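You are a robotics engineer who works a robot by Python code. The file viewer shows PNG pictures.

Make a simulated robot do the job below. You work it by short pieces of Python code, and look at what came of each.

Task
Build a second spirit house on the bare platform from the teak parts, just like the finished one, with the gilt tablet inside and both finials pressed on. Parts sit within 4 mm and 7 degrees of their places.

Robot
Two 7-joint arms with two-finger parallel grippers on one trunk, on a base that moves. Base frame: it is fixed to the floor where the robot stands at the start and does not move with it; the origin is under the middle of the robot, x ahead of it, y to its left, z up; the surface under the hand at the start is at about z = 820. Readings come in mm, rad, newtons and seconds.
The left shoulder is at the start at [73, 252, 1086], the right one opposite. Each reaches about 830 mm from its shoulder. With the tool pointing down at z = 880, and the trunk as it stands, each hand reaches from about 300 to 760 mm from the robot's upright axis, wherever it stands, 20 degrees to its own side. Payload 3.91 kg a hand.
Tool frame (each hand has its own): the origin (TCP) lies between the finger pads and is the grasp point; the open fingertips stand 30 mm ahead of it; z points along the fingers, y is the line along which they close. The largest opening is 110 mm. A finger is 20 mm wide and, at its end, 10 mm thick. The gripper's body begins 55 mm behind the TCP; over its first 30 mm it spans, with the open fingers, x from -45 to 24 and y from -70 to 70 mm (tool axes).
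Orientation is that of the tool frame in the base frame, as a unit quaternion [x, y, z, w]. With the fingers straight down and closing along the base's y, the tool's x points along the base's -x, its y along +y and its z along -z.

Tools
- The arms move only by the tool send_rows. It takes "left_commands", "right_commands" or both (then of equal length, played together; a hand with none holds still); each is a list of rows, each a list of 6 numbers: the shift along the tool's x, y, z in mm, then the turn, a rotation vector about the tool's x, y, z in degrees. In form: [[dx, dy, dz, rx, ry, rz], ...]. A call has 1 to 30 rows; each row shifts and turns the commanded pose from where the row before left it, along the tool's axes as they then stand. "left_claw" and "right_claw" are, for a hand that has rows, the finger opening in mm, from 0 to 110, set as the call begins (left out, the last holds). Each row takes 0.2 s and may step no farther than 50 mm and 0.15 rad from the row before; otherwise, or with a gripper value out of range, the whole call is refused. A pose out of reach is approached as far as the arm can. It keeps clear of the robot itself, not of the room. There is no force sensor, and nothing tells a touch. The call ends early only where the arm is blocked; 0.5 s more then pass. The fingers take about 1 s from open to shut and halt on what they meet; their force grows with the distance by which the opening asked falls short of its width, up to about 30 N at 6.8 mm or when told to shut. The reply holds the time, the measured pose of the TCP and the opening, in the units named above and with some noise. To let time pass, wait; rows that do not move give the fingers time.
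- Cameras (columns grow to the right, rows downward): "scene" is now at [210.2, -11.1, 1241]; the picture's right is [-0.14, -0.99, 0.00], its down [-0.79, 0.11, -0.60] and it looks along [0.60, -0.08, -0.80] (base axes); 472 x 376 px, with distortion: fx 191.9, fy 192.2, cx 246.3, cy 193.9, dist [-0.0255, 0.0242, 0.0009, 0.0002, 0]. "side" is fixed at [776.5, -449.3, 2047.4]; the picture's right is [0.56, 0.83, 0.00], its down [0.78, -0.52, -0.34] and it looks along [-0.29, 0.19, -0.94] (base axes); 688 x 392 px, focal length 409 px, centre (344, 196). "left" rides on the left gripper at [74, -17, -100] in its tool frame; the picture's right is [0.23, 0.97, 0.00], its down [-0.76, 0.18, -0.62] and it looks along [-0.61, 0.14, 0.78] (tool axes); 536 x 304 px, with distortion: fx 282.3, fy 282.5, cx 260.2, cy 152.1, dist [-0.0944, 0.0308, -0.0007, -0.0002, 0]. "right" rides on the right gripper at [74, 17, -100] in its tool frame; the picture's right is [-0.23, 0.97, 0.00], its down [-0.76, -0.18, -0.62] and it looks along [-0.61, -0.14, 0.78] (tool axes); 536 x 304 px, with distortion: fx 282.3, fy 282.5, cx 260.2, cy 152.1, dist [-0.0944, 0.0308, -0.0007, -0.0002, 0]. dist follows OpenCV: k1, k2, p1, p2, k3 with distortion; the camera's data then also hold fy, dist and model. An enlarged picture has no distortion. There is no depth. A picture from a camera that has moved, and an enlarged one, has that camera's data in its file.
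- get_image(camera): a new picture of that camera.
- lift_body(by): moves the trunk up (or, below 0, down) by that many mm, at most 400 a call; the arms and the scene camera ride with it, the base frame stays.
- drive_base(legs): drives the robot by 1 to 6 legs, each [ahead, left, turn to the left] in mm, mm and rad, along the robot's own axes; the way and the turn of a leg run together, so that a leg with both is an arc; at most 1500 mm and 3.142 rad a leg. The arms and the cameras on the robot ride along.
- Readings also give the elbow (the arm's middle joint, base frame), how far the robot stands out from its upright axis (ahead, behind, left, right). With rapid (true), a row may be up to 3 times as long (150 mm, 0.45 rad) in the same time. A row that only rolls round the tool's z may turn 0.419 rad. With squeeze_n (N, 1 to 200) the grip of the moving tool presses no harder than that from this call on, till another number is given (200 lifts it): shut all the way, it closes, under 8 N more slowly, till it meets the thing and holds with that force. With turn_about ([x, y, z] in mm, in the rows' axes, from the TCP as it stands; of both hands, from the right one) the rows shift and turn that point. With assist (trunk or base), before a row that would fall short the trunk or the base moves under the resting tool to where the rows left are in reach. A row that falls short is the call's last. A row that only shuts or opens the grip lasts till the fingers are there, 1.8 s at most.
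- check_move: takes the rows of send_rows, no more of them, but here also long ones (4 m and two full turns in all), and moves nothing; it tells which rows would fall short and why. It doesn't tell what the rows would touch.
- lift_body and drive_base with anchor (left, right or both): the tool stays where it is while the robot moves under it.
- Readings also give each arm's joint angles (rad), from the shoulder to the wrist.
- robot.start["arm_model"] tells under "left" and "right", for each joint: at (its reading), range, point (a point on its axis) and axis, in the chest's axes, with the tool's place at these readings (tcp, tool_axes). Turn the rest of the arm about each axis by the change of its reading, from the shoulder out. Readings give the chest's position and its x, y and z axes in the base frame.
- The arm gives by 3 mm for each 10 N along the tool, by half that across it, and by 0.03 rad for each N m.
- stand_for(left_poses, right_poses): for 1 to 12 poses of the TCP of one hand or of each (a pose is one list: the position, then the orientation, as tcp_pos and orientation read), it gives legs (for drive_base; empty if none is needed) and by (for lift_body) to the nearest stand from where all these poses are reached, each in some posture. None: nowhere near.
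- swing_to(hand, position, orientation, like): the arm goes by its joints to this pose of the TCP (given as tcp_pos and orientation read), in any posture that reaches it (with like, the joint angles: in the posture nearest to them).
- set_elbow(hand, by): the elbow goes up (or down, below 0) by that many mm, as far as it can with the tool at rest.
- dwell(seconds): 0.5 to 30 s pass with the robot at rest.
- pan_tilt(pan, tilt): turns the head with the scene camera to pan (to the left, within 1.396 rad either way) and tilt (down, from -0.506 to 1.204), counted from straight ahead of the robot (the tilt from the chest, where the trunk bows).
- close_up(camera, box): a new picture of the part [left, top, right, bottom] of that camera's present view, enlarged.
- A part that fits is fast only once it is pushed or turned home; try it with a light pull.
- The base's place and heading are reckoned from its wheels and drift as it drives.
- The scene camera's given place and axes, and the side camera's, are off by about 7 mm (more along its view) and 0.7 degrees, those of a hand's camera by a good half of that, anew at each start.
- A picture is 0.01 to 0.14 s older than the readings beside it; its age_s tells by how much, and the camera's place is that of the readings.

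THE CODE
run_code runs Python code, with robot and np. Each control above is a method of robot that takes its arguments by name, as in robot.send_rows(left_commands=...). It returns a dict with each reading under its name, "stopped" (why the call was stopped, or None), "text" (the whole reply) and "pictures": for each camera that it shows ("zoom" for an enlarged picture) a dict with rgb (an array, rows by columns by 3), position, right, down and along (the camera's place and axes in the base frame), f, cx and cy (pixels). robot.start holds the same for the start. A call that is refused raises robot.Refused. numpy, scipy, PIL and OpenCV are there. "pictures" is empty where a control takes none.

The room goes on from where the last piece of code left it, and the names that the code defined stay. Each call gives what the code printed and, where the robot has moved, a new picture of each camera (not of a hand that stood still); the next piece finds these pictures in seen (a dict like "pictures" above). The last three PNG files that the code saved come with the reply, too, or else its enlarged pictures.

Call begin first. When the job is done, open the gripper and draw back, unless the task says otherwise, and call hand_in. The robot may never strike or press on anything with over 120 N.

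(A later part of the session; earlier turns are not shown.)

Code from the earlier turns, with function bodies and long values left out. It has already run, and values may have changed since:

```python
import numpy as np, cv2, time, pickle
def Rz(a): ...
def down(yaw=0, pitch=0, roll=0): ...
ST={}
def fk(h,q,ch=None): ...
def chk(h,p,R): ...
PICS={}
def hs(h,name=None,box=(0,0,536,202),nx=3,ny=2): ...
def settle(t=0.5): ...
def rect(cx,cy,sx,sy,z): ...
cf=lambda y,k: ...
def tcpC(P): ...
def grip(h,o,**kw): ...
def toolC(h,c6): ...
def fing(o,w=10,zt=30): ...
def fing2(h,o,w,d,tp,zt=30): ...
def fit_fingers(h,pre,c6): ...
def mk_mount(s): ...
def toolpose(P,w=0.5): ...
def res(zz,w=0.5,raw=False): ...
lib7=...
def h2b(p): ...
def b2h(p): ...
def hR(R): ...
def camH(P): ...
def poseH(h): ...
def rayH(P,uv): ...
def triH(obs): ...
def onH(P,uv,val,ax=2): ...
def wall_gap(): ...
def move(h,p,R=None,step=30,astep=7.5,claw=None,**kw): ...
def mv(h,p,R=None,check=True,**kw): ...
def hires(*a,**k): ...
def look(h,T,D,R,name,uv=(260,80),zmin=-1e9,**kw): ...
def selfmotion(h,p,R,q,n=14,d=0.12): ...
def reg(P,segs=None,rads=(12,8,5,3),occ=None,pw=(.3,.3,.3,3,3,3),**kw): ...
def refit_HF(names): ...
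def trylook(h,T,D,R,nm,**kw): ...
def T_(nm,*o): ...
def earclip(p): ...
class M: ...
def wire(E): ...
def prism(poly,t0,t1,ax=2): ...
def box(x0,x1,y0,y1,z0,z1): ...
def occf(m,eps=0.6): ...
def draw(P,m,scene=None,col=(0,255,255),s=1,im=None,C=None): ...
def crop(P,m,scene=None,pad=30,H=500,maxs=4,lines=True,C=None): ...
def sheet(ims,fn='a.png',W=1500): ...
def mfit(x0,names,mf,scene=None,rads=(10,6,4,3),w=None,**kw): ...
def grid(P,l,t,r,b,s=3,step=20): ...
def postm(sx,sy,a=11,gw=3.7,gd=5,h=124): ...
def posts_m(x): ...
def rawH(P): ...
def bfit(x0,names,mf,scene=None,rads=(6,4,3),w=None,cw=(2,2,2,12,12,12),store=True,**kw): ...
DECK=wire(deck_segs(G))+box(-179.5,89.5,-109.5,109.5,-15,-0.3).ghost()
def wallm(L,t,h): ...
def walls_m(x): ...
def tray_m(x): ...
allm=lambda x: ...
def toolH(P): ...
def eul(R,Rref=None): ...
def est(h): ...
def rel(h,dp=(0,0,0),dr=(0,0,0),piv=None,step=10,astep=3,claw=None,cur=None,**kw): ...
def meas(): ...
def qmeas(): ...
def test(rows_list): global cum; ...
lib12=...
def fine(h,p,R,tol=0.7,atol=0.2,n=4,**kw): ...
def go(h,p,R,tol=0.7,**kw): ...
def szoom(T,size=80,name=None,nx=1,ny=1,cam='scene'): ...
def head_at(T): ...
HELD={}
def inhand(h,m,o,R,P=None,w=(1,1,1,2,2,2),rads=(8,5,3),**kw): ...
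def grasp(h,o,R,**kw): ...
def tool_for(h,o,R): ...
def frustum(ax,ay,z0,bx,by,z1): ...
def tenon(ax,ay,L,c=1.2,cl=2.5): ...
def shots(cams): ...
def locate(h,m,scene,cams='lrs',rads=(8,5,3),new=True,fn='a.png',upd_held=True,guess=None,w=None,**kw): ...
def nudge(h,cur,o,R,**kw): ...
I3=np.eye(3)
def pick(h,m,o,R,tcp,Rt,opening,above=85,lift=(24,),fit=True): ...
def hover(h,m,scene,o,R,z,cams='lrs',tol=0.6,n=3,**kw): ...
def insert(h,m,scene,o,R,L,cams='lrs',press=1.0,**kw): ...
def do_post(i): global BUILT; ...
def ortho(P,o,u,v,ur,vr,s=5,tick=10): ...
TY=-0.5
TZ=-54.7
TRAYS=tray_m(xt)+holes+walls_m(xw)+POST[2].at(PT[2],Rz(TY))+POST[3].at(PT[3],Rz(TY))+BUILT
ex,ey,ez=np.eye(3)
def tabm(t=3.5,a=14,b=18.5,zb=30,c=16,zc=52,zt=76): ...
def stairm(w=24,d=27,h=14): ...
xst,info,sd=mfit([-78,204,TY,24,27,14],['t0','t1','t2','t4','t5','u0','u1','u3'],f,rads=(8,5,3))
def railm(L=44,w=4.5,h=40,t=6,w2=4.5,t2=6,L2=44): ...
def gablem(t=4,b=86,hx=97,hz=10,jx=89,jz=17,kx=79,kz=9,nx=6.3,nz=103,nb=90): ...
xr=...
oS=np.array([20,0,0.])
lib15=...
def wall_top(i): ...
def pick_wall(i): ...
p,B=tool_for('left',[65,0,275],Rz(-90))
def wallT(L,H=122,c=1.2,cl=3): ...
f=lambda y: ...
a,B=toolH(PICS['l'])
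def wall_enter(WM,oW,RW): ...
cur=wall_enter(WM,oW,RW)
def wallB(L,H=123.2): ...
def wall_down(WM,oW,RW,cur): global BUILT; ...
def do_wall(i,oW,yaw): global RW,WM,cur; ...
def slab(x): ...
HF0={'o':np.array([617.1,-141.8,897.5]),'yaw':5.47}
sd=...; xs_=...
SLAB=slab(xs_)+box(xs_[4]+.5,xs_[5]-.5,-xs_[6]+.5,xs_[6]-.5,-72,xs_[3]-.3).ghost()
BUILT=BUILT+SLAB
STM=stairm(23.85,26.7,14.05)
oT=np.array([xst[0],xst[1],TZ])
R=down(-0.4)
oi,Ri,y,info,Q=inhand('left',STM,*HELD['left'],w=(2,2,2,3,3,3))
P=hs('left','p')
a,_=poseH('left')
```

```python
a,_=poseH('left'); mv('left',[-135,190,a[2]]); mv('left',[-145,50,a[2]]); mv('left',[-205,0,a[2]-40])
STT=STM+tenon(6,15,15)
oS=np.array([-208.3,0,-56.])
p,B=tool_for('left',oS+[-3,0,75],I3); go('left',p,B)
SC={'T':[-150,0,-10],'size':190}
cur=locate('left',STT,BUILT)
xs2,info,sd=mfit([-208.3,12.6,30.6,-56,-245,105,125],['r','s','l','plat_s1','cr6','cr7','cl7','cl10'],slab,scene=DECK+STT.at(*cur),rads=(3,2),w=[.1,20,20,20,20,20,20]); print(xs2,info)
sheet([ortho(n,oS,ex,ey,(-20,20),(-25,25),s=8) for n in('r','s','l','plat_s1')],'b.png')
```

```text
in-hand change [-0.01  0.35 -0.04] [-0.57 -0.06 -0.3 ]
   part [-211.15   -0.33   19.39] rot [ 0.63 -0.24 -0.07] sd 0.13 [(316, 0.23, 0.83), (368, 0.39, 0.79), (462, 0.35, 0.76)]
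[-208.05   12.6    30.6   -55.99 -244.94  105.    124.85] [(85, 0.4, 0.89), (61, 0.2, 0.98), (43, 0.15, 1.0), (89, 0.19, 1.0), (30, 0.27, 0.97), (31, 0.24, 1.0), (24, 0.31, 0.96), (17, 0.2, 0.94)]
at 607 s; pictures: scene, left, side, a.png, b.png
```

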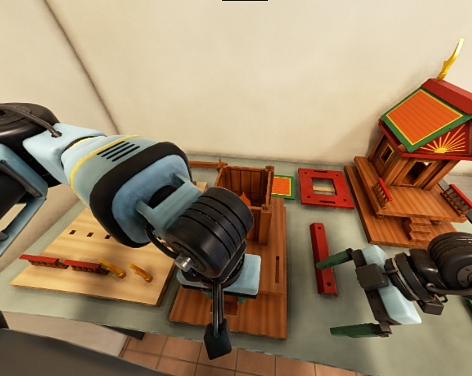

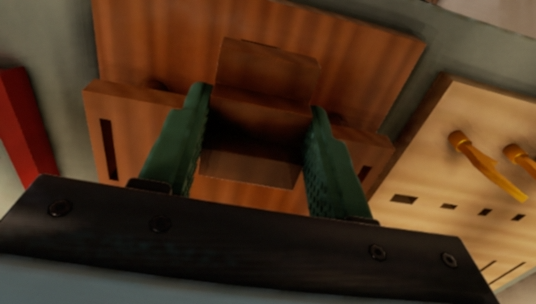

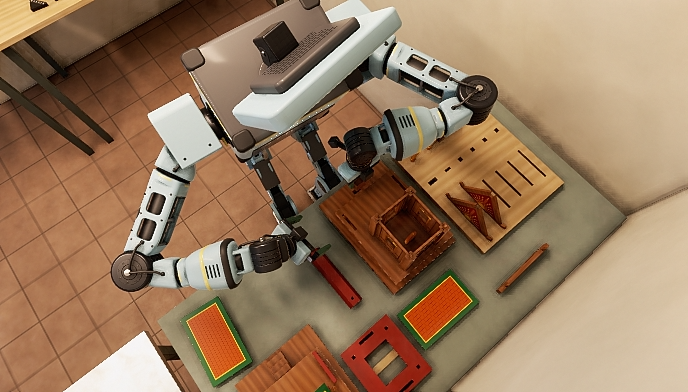

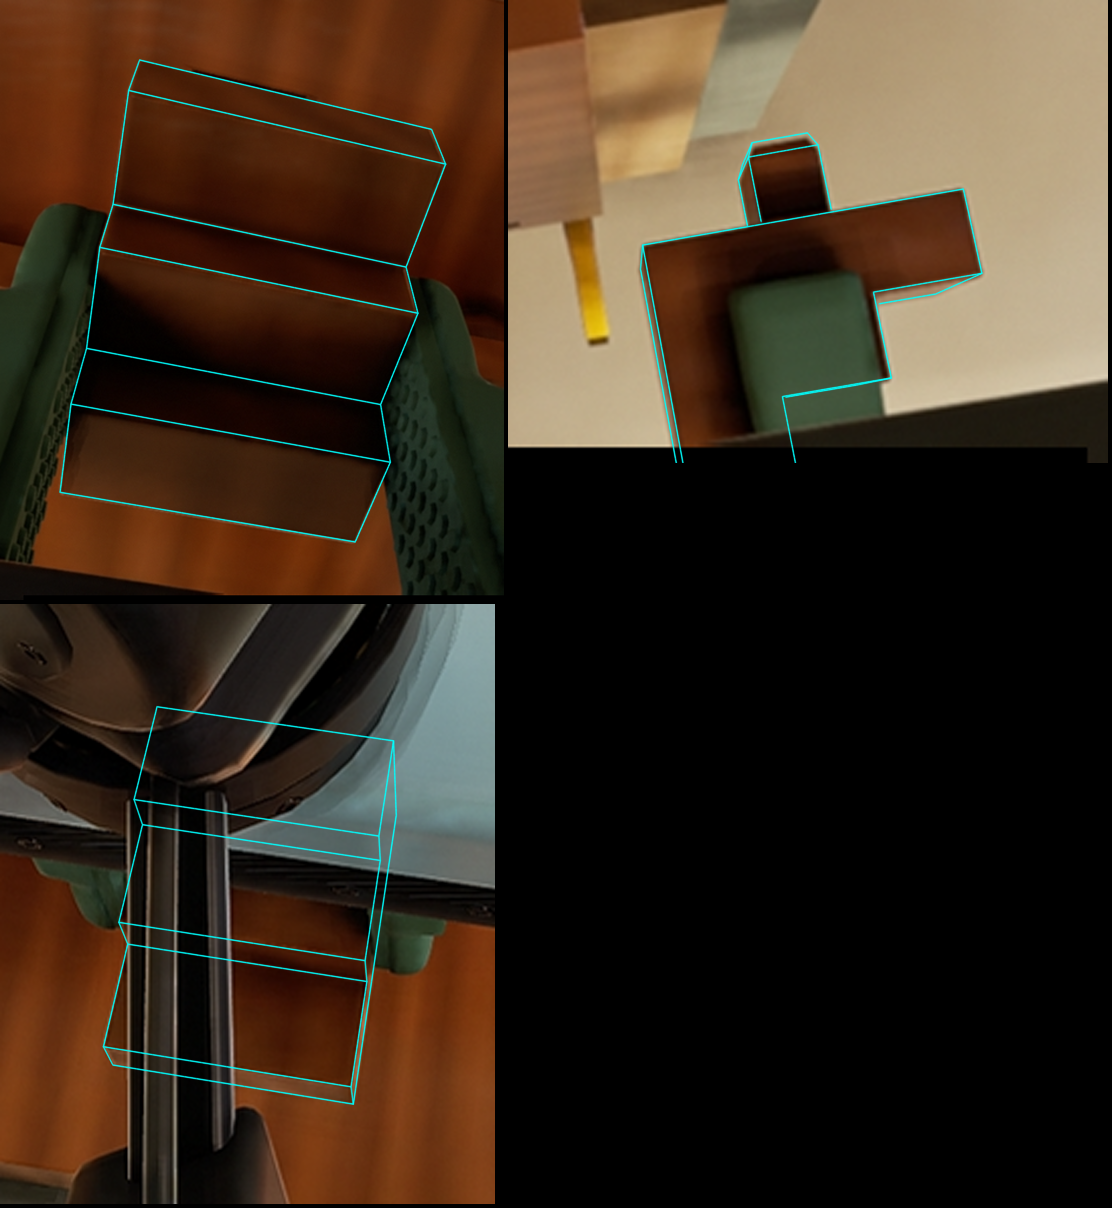

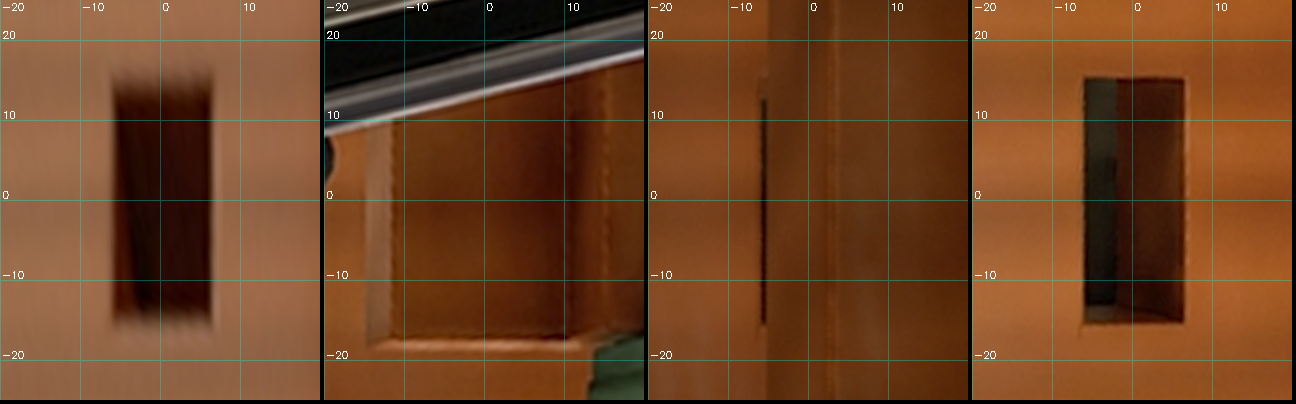

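```python
oS=np.array([-208.05,0,-56.])
BUILT=M(BUILT.E[:-len(SLAB.E)],BUILT.Tf)+slab([-208.05,12.6,30.6,-56,-245,105,124.9])
nudge('left',cur,oS+[-3,0,21],I3,step=6)
cur=insert('left',STT,BUILT,oS,I3,15,cams='lr')
grip('left',66); rel('left',(0,0,90),step=15)
cur=locate(None,STT,BUILT,cams='lr',guess=(oS,I3),fn='b.png',rads=(5,3))
BUILT=BUILT+STT.at(*cur)
```

```text
in-hand change [ 0.42 -0.25 -0.85] [-0.03  0.68 -0.06]
   part [-208.46    0.02  -36.79] rot [0.35 0.96 0.31] sd 0.2 [(269, 0.26, 0.73), (369, 0.44, 0.78)]
   in-hand change [0.04 0.07 0.07] [-0.18  0.41 -0.17]
   part [-208.56   -0.22  -37.09] rot [-0.    0.34 -0.23] sd 0.15 [(263, 0.3, 0.78), (372, 0.48, 0.73)]
   in-hand change [-0.08  0.16  0.21] [-0.43 -0.04 -0.17]
   part [-208.41   -0.07  -46.12] rot [0.47 0.   0.46] sd 0.14 [(275, 0.28, 0.82), (368, 0.49, 0.75)]
   in-hand change [-0.31  0.15  0.17] [-0.4  -0.57 -0.12]
   part [-208.02    0.42  -54.65] rot [ 0.44 -0.18  0.1 ] sd 0.15 [(231, 0.38, 0.79), (361, 0.44, 0.74)]
   in-hand change [ 0.39 -0.01 -0.23] [0.01 0.65 0.09]
   part [-208.1     0.25  -54.87] rot [ 0.46  0.47 -0.2 ] sd 0.15 [(229, 0.34, 0.81), (362, 0.43, 0.74)]
   part [-207.73    0.3   -55.47] rot [ 0.46 -0.22 -0.42] sd 0.18 [(329, 0.36, 0.81), (383, 0.45, 0.76)]
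at 619 s; pictures: scene, left, side, a.png, b.png
```

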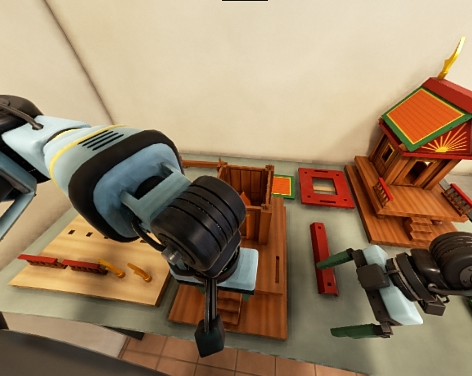

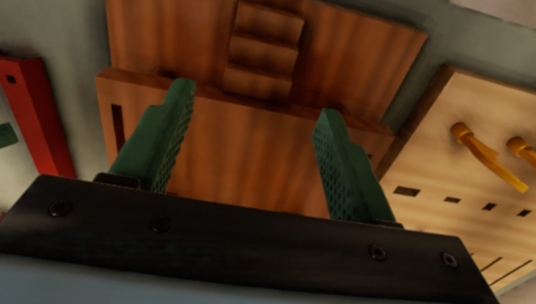

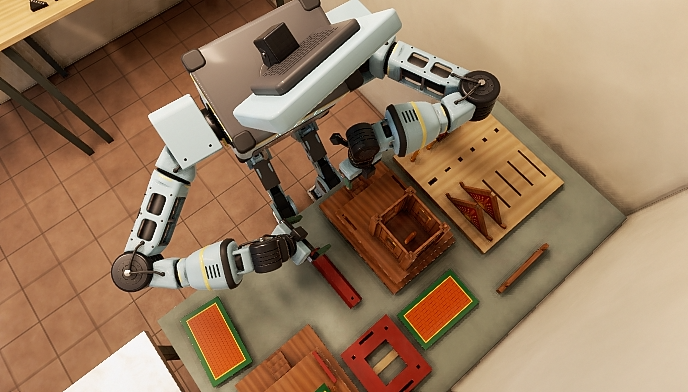

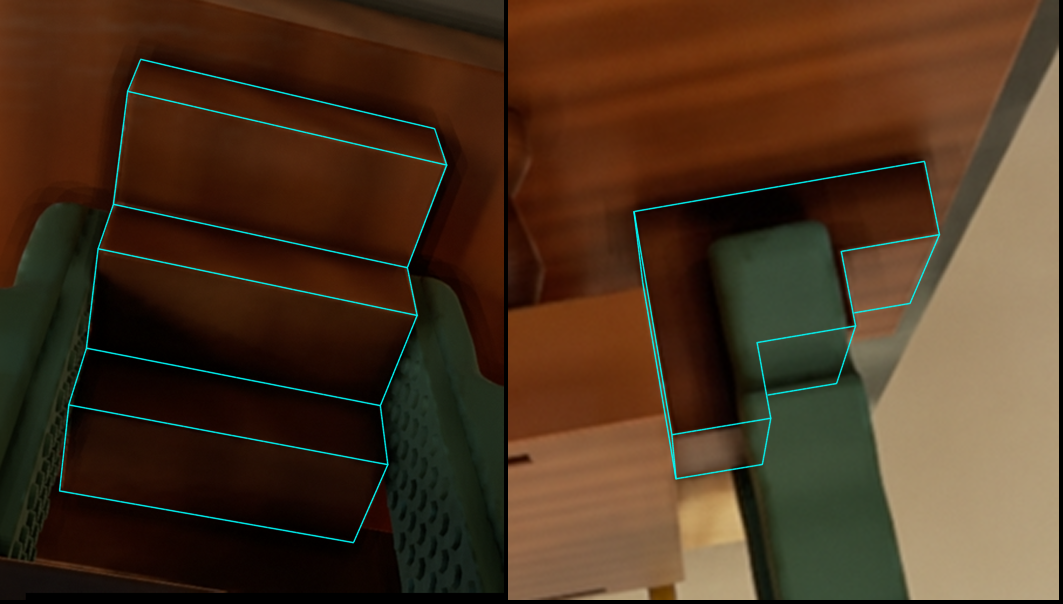

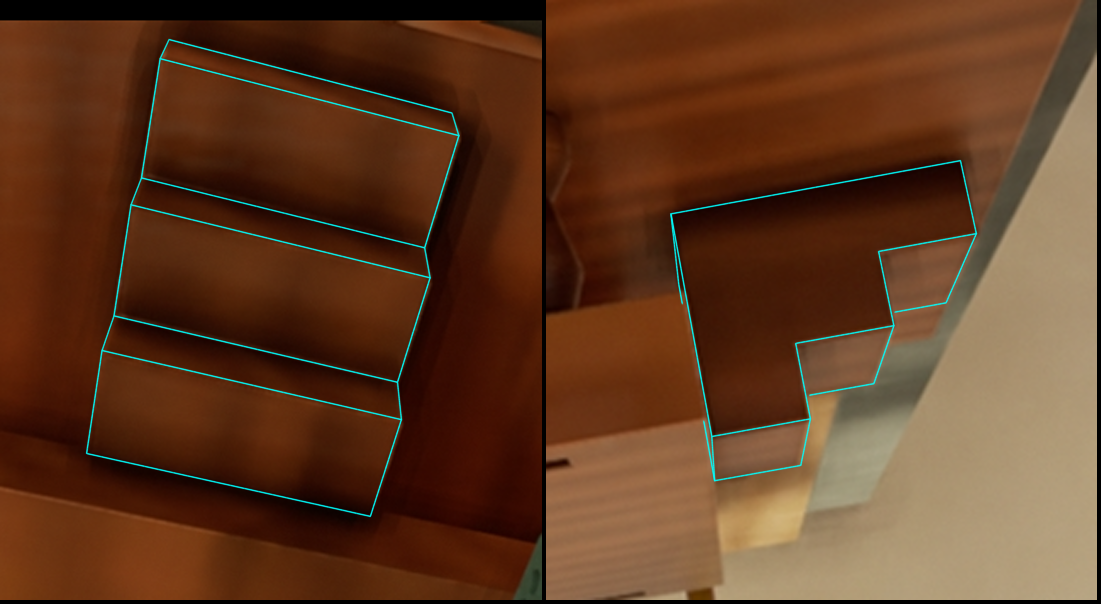

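```python
mv('right',[-150,-260,55],down(-268,42))
RM=railm(44.8,4.55,40.2,6.3,4.55,6.2,44.8); RMT=RM+tenon(30,3.5,15)
RT=[np.array([xr[0],xr[1],TZ]),np.array([xr[3],xr[4],TZ])]
def do_rail(i,oS):
    global BUILT,cur
    a,_=poseH('left'); mv('left',[-160,a[1],140]); mv('left',[-145,50,150],down(20)); mv('left',[-125,220,150],down(70)); mv('left',[-160,RT[i][1]-20,120],down(89.6),claw=34)
    pick('left',RM,RT[i],Rz(89.6),RT[i]+[0,-10,35],down(89.6),34,above=70,lift=(22,130),fit=False)
    oi,Ri=HELD['left']; HELD['left']=(oi*[1,0,1],down(0).T)
    mv('left',[-125,220,140],down(45)); p,B=tool_for('left',[-135,oS[1],100],I3); mv('left',[-138,97,p[2]],B); mv('left',p,B)
    cur=insert('left',RMT,BUILT,oS,I3,15,cams='lrs',w=[1,2,1,4,4,4],rads=(6,4,3))
    grip('left',34); rel('left',(-3,0,90),step=15)
    cur=locate(None,RMT,BUILT,cams='lrs',guess=(oS,I3),fn='b.png',rads=(5,3))
    BUILT=BUILT+RMT.at(*cur)
SC={'T':[-110,0,10],'size':200}
do_rail(0,np.array([-130,97,0.]))
```

```text
at grasp (array([ 0.23, -0.82, -2.77]), array([-0.33,  0.18,  0.2 ]))
opening 9.2 in hand [-11.     0.16  32.17]
   in-hand change [-0.25 -0.16 -0.  ] [ 0.08 -0.01 -0.66]
   part [-129.42   97.23   17.14] rot [-0.33  0.    0.58] sd 0.11 [(193, 0.51, 0.65), (501, 0.37, 0.83), (910, 0.44, 0.78)]
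   in-hand change [-0.01  0.05  0.13] [-0.06  0.06 -0.03]
   part [-129.32   97.3    19.29] rot [ 0.25 -0.43  0.11] sd 0.13 [(197, 0.42, 0.68), (504, 0.4, 0.81), (910, 0.43, 0.78)]
   in-hand change [-0.04 -0.07  0.14] [ 0.14  0.02 -0.01]
   part [-130.17   96.18   18.9 ] rot [0.05 0.11 0.11] sd 0.12 [(173, 0.48, 0.69), (501, 0.43, 0.81), (903, 0.43, 0.78)]
   in-hand change [-0.01  0.    0.08] [ 0.01  0.03 -0.01]
   part [-130.14   96.82   11.15] rot [0.23 0.19 0.25] sd 0.14 [(157, 0.39, 0.73), (463, 0.41, 0.84), (894, 0.4, 0.78)]
   in-hand change [-1.13  0.18  1.12] [-0.02 -0.63 -0.08]
   part [-129.86   96.91    0.82] rot [-0.72 -0.26 -0.09] sd 0.12 [(123, 0.47, 0.71), (450, 0.38, 0.85), (895, 0.42, 0.79)]
   part [-130.1    96.53    0.84] rot [-0.07 -0.27 -0.7 ] sd 0.14 [(377, 0.33, 0.78), (487, 0.43, 0.84), (959, 0.42, 0.79)]
at 658 s; pictures: scene, right, left, side, a.png, b.png
```

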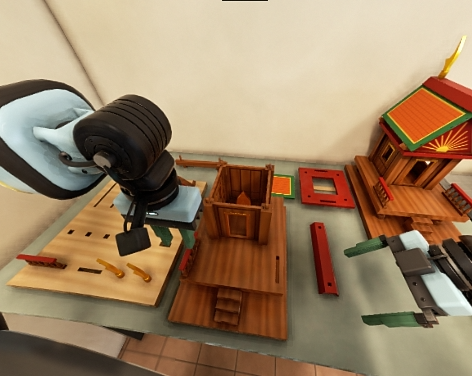

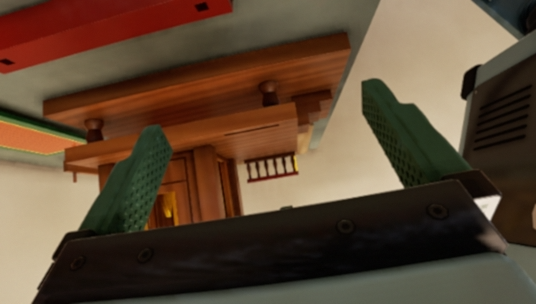

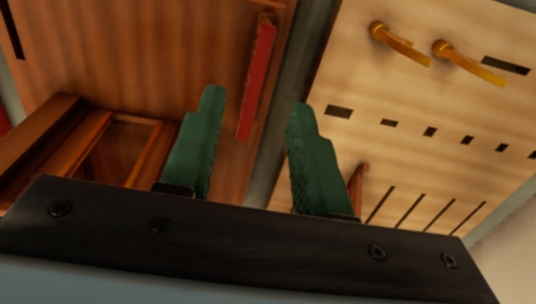

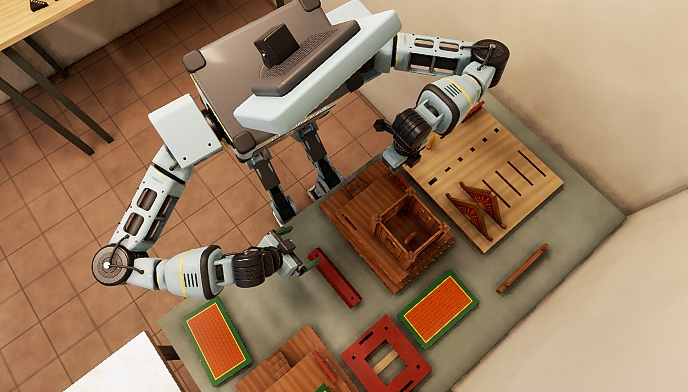

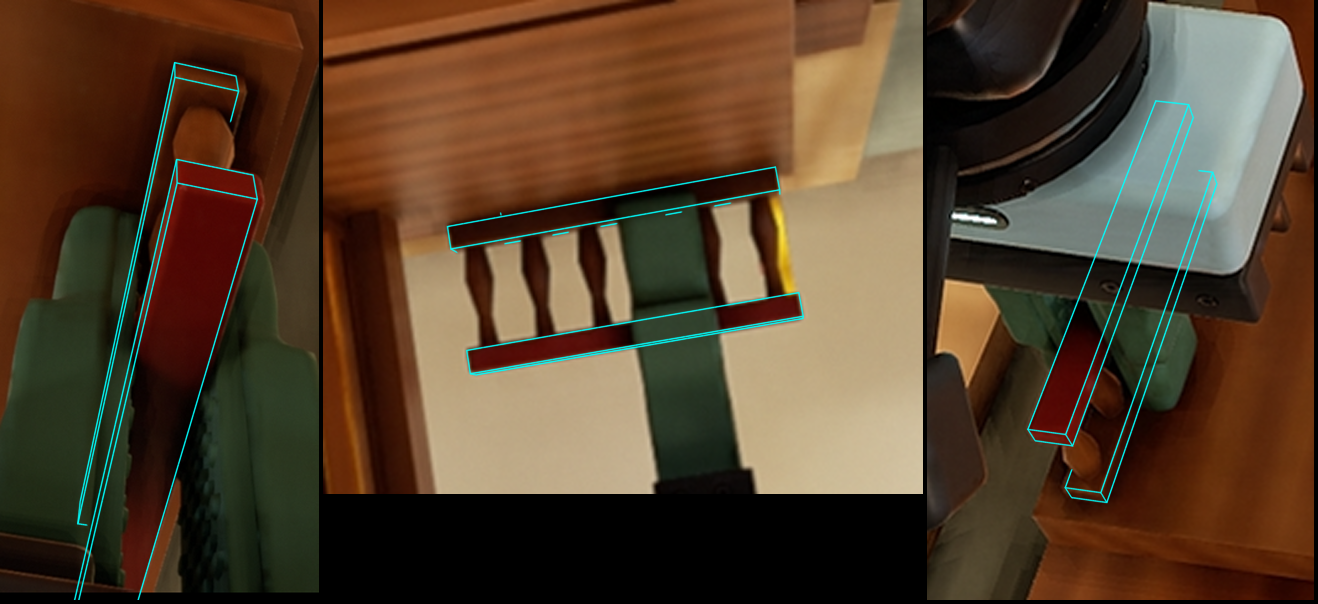

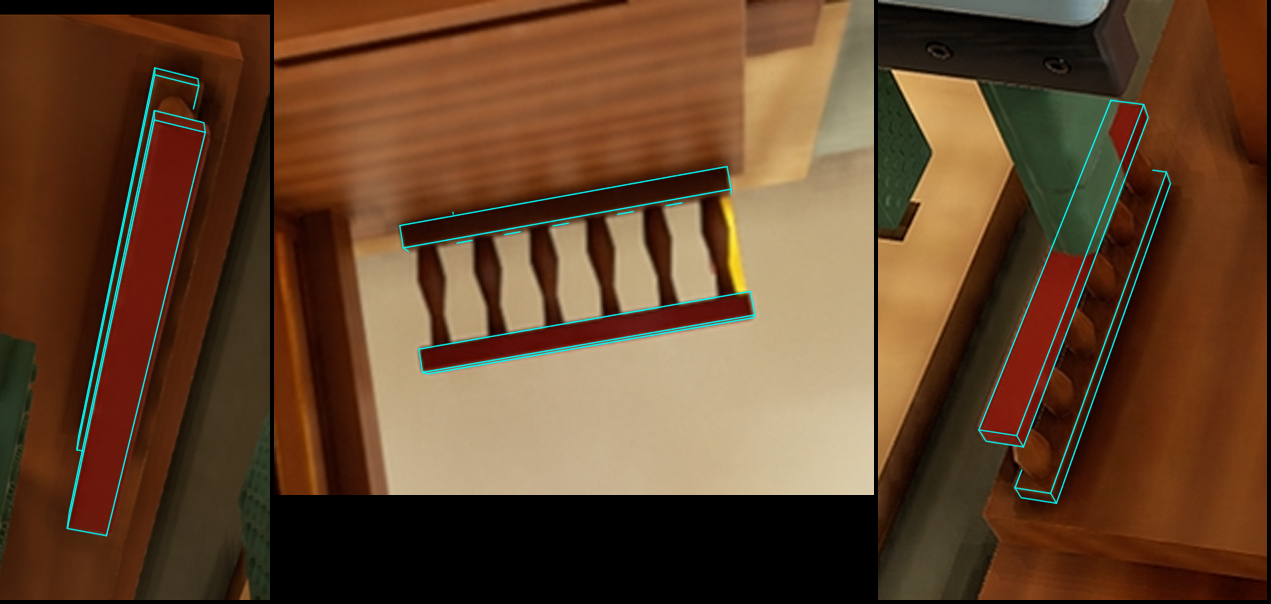

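```python
lib12=lib12.replace("def fine(h,p,R,tol=0.7,atol=0.2,n=4,**kw):","def fine(h,p,R,tol=0.7,atol=0.3,n=7,**kw):").replace("rel(h,e,r,cur=(a,B),**kw)","g=1.0 if i<2 else 0.6; rel(h,e*g,r*g,cur=(a,B),**kw)")
open('lib12.py','w').write(lib12); exec(lib12)
do_rail(1,np.array([-130,-97,0.]))
```

```text
Traceback (most recent call last):
  File "code76", line 4, in <module>
    do_rail(1,np.array([-130,-97,0.]))
    ~~~~~~~^^^^^^^^^^^^^^^^^^^^^^^^^^^
  File "code75", line 7, in do_rail
    a,_=poseH('left'); mv('left',[-160,a[1],140]); mv('left',[-145,50,150],down(20)); mv('left',[-125,220,150],down(70)); mv('left',[-160,RT[i][1]-20,120],down(89.6),claw=34)
                                                                                                                          ~~^^^^^^^^^^^^^^^^^^^^^^^^^^^^^^^^^^^^^^^^^^^^^^^^^^
RuntimeError: elbow near wall 25
at 666 s; pictures: scene, left, side
```

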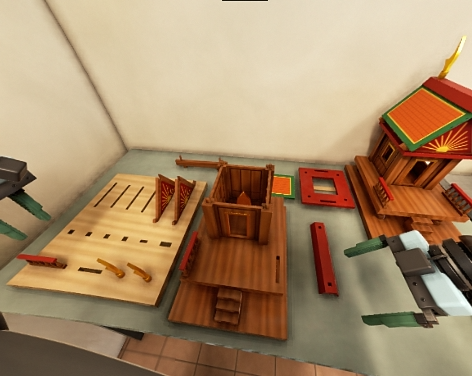

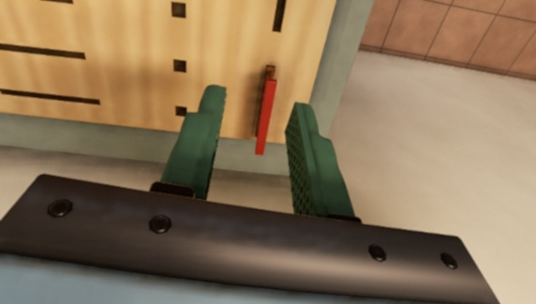

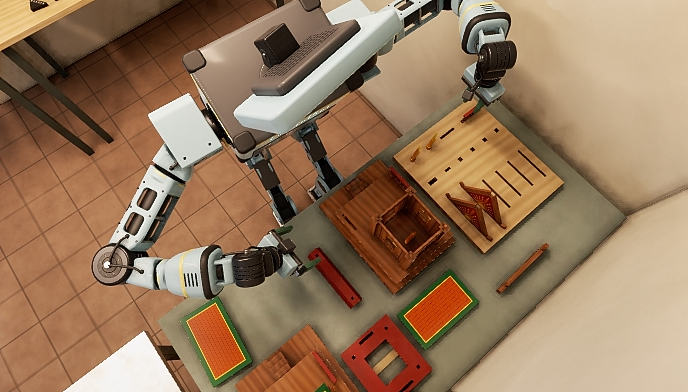

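```python
print(wall_gap(), b2h(fk('left',ST['left_joint angles'])[2][1]), b2h(ST['left_elbow']), ST['stands out'])
lib7=lib7.replace("wall_gap()<25","wall_gap()<15")
src=lib7[lib7.index("def move("):lib7.index("def mv(")]; exec(src)
i=1; oS=np.array([-130,-97,0.])
pick('left',RM,RT[i],Rz(89.6),RT[i]+[0,-10,35],down(89.6),34,above=70,lift=(22,130),fit=False); print(wall_gap())
oi,Ri=HELD['left']; HELD['left']=(oi*[1,0,1],down(0).T)
mv('left',[-125,220,140],down(45)); p,B=tool_for('left',[-135,oS[1],100],I3); mv('left',[-138,97,p[2]],B); mv('left',p,B)
cur=insert('left',RMT,BUILT,oS,I3,15,cams='lrs',w=[1,2,1,4,4,4],rads=(6,4,3))
grip('left',34); rel('left',(-3,0,90),step=15)
cur=locate(None,RMT,BUILT,cams='lrs',guess=(oS,I3),fn='b.png',rads=(5,3))
BUILT=BUILT+RMT.at(*cur)
```

```text
24.641032253598837 [-430.42  187.18  249.22] [-426.46  525.36  256.68] [457.0, 287.0, 651.0, 613.0]
at grasp (array([0.16, 0.49, 0.48]), array([-0.21, -0.01,  0.07]))
opening 9.3 in hand [-9.64  0.22 35.44]
33.42466953553685
   in-hand change [-0.97 -0.07 -0.32] [-0.04 -0.05 -0.71]
   part [-128.99  -97.39   18.37] rot [ 0.21 -0.09  0.85] sd 0.07 [(377, 0.46, 0.77), (517, 0.35, 0.77), (583, 0.48, 0.71)]
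   in-hand change [-0.22  0.01  0.09] [-0.   -0.15  0.03]
   part [-130.05  -96.84   19.19] rot [-0.4   0.25 -0.24] sd 0.08 [(370, 0.45, 0.74), (525, 0.39, 0.76), (573, 0.52, 0.67)]
   in-hand change [ 0.18 -0.02 -0.03] [ 0.03  0.15 -0.03]
   part [-130.18  -96.83   19.31] rot [ 0.15 -0.05 -0.18] sd 0.07 [(371, 0.45, 0.77), (520, 0.36, 0.75), (581, 0.48, 0.68)]
   in-hand change [-0.52 -0.07  0.02] [ 0.14 -0.5   0.01]
   part [-129.5   -97.38   12.14] rot [ 0.09 -0.72  0.04] sd 0.09 [(362, 0.46, 0.78), (498, 0.45, 0.78), (579, 0.53, 0.66)]
Traceback (most recent call last):
  File "code77", line 9, in <module>
    cur=insert('left',RMT,BUILT,oS,I3,15,cams='lrs',w=[1,2,1,4,4,4],rads=(6,4,3))
RuntimeError: did not enter
at 699 s; pictures: scene, left, side, a.png
```

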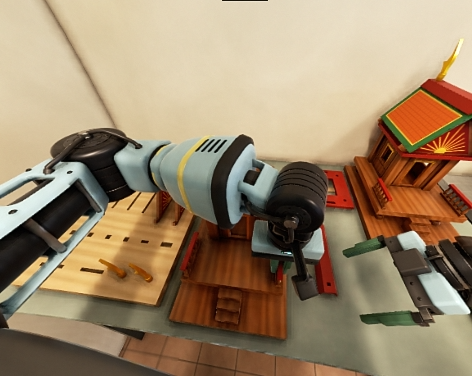

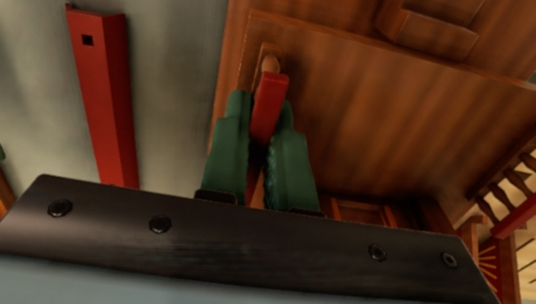

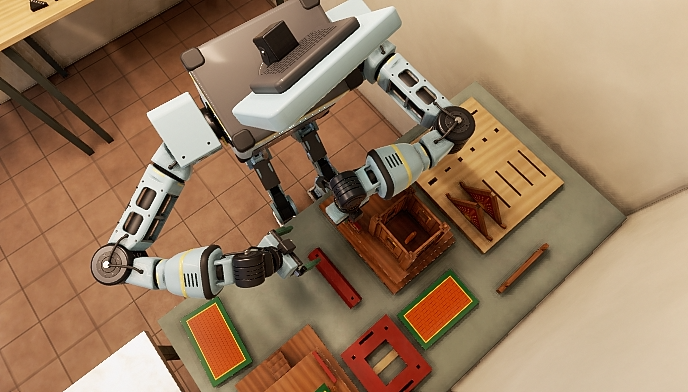

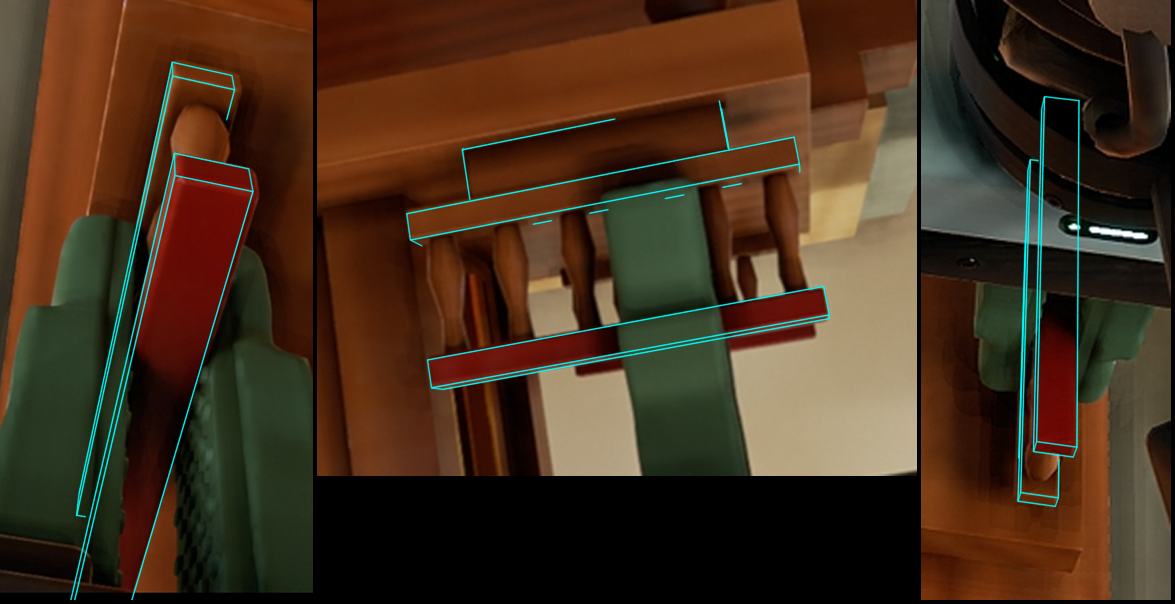

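```python
lib15=lib15.replace("rel(h,(0,0,-5.5),step=1.5)","rel(h,(0,0,-7),step=1.5)").replace("rel(h,(0,0,7),step=3); raise","rel(h,(0,0,9),step=3); raise")
open('lib15.py','w').write(lib15); exec(lib15)
cur=insert('left',RMT,BUILT,oS,I3,15,cams='lrs',w=[1,2,1,4,4,4],rads=(6,4,3))
grip('left',34); rel('left',(-3,0,90),step=15)
cur=locate(None,RMT,BUILT,cams='lrs',guess=(oS,I3),fn='b.png',rads=(5,3))
BUILT=BUILT+RMT.at(*cur)
```

```text
in-hand change [0.39 0.12 0.01] [-0.14  0.4  -0.11]
   part [-130.45  -96.39   18.16] rot [0.17 0.36 0.12] sd 0.08 [(376, 0.42, 0.74), (525, 0.42, 0.76), (582, 0.49, 0.67)]
   in-hand change [ 0.   -0.03 -0.02] [0.01 0.   0.05]
   part [-129.34  -97.06   19.13] rot [0.33 0.37 0.19] sd 0.08 [(372, 0.54, 0.7), (513, 0.38, 0.77), (581, 0.53, 0.67)]
   in-hand change [ 0.11 -0.01 -0.02] [-0.02  0.08  0.01]
   part [-130.57  -96.32   19.33] rot [-0.1  -0.17  0.2 ] sd 0.07 [(381, 0.43, 0.81), (516, 0.39, 0.74), (567, 0.51, 0.67)]
   in-hand change [ 0.05 -0.16 -0.21] [ 0.19 -0.06 -0.08]
   part [-130.19  -97.45    9.52] rot [-0.08 -0.16  0.07] sd 0.08 [(343, 0.38, 0.78), (490, 0.51, 0.75), (582, 0.52, 0.63)]
   in-hand change [-0.21  0.18  0.91] [ 0.01  0.18 -0.15]
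   part [-129.99  -96.9     0.82] rot [-0.46 -0.26  0.19] sd 0.07 [(346, 0.4, 0.82), (490, 0.46, 0.72), (576, 0.56, 0.66)]
   part [-129.87  -96.93    0.82] rot [ 0.54 -0.01  0.22] sd 0.11 [(621, 0.74, 0.62), (559, 0.51, 0.74), (823, 0.46, 0.74)]
at 707 s; pictures: scene, left, side, a.png, b.png
```

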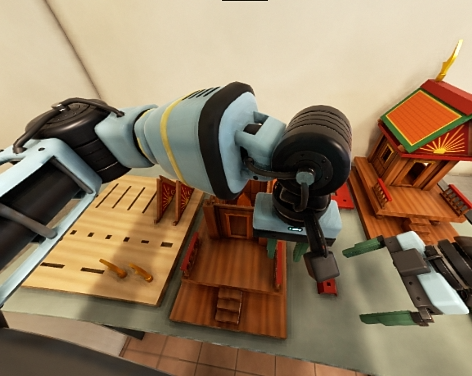

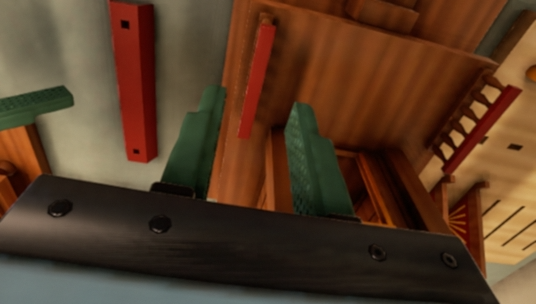

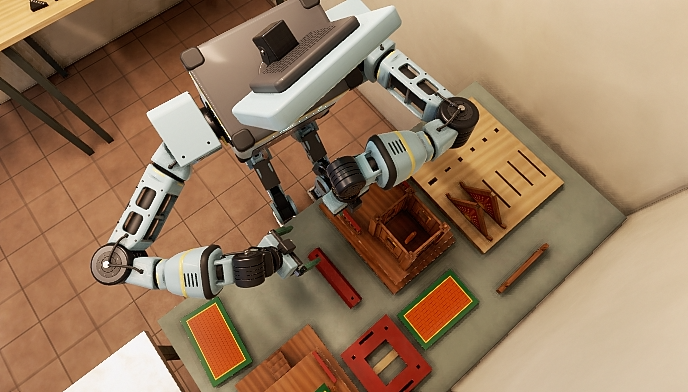

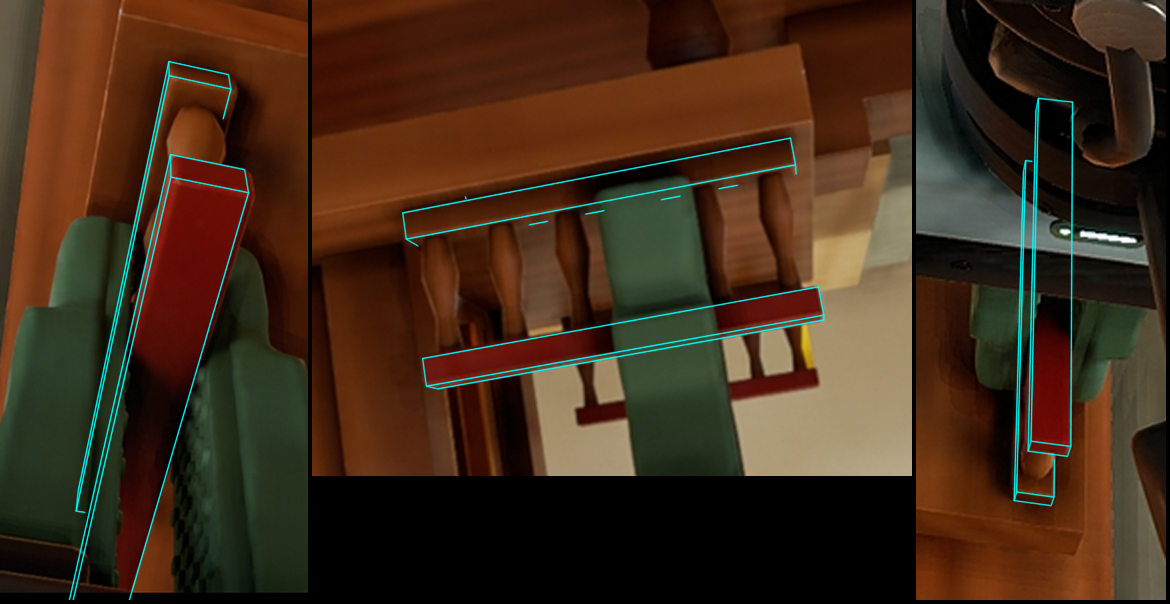

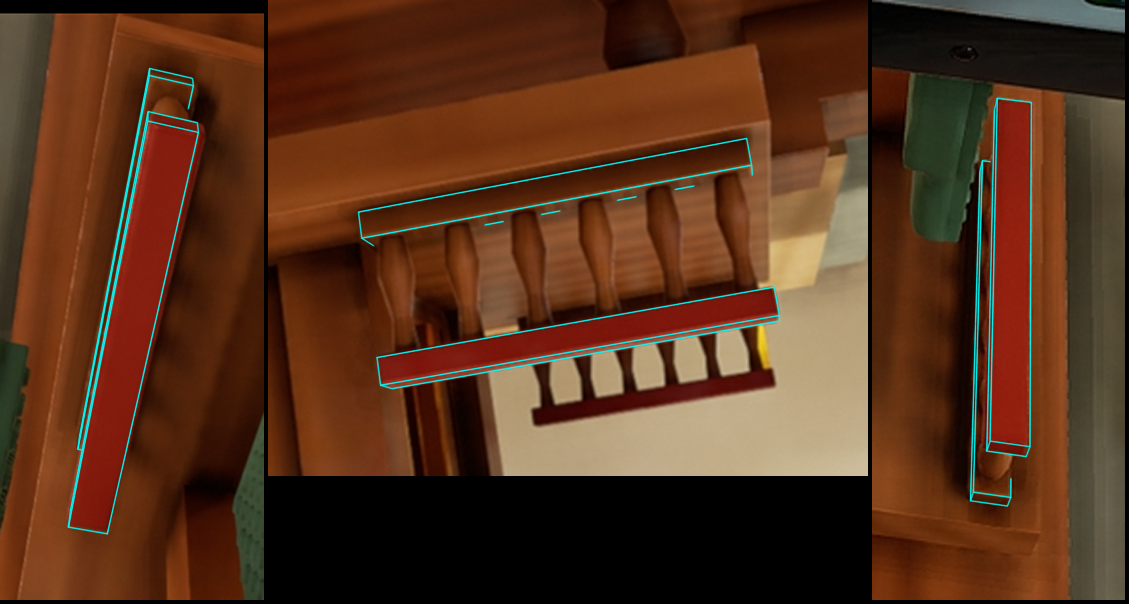

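```python
mv('left',[-150,-97,190]); mv('left',[-130,60,230],down(40)); mv('left',[-60,280,200],down(120))
mv('right',[-130,-260,150],down(-250,20)); mv('right',[-80,-260,150],down(-180,-10))
for nm,T,D,R in [('f0',[-40,-230,-55],300,down(-180,-15)),('f1',[200,-240,-55],330,down(-180,-55)),('f2',[230,-200,-55],400,down(-90,-20,25)),('f3',[200,-250,-55],330,down(0,15))]:
    if nm=='f3': mv('right',[0,-260,130],down(-60,0))
    trylook('right',T,D,R,nm,zmin=60)
have=[n for n in('f0','f1','f2','f3') if n in PICS]
sheet([PICS[n]['rgb'] for n in have[:2]],'a.png'); sheet([PICS[n]['rgb'] for n in have[2:]],'b.png')
```

```text
f0 [ -40.18 -241.62  125.78] 70
f1 [  68.15 -252.74  106.08] 72
f2 [ 136.69 -203.37  207.78] 72
f3 [  92.83 -238.44  124.88] 73
at 728 s; pictures: scene, right, left, side, a.png, b.png
```

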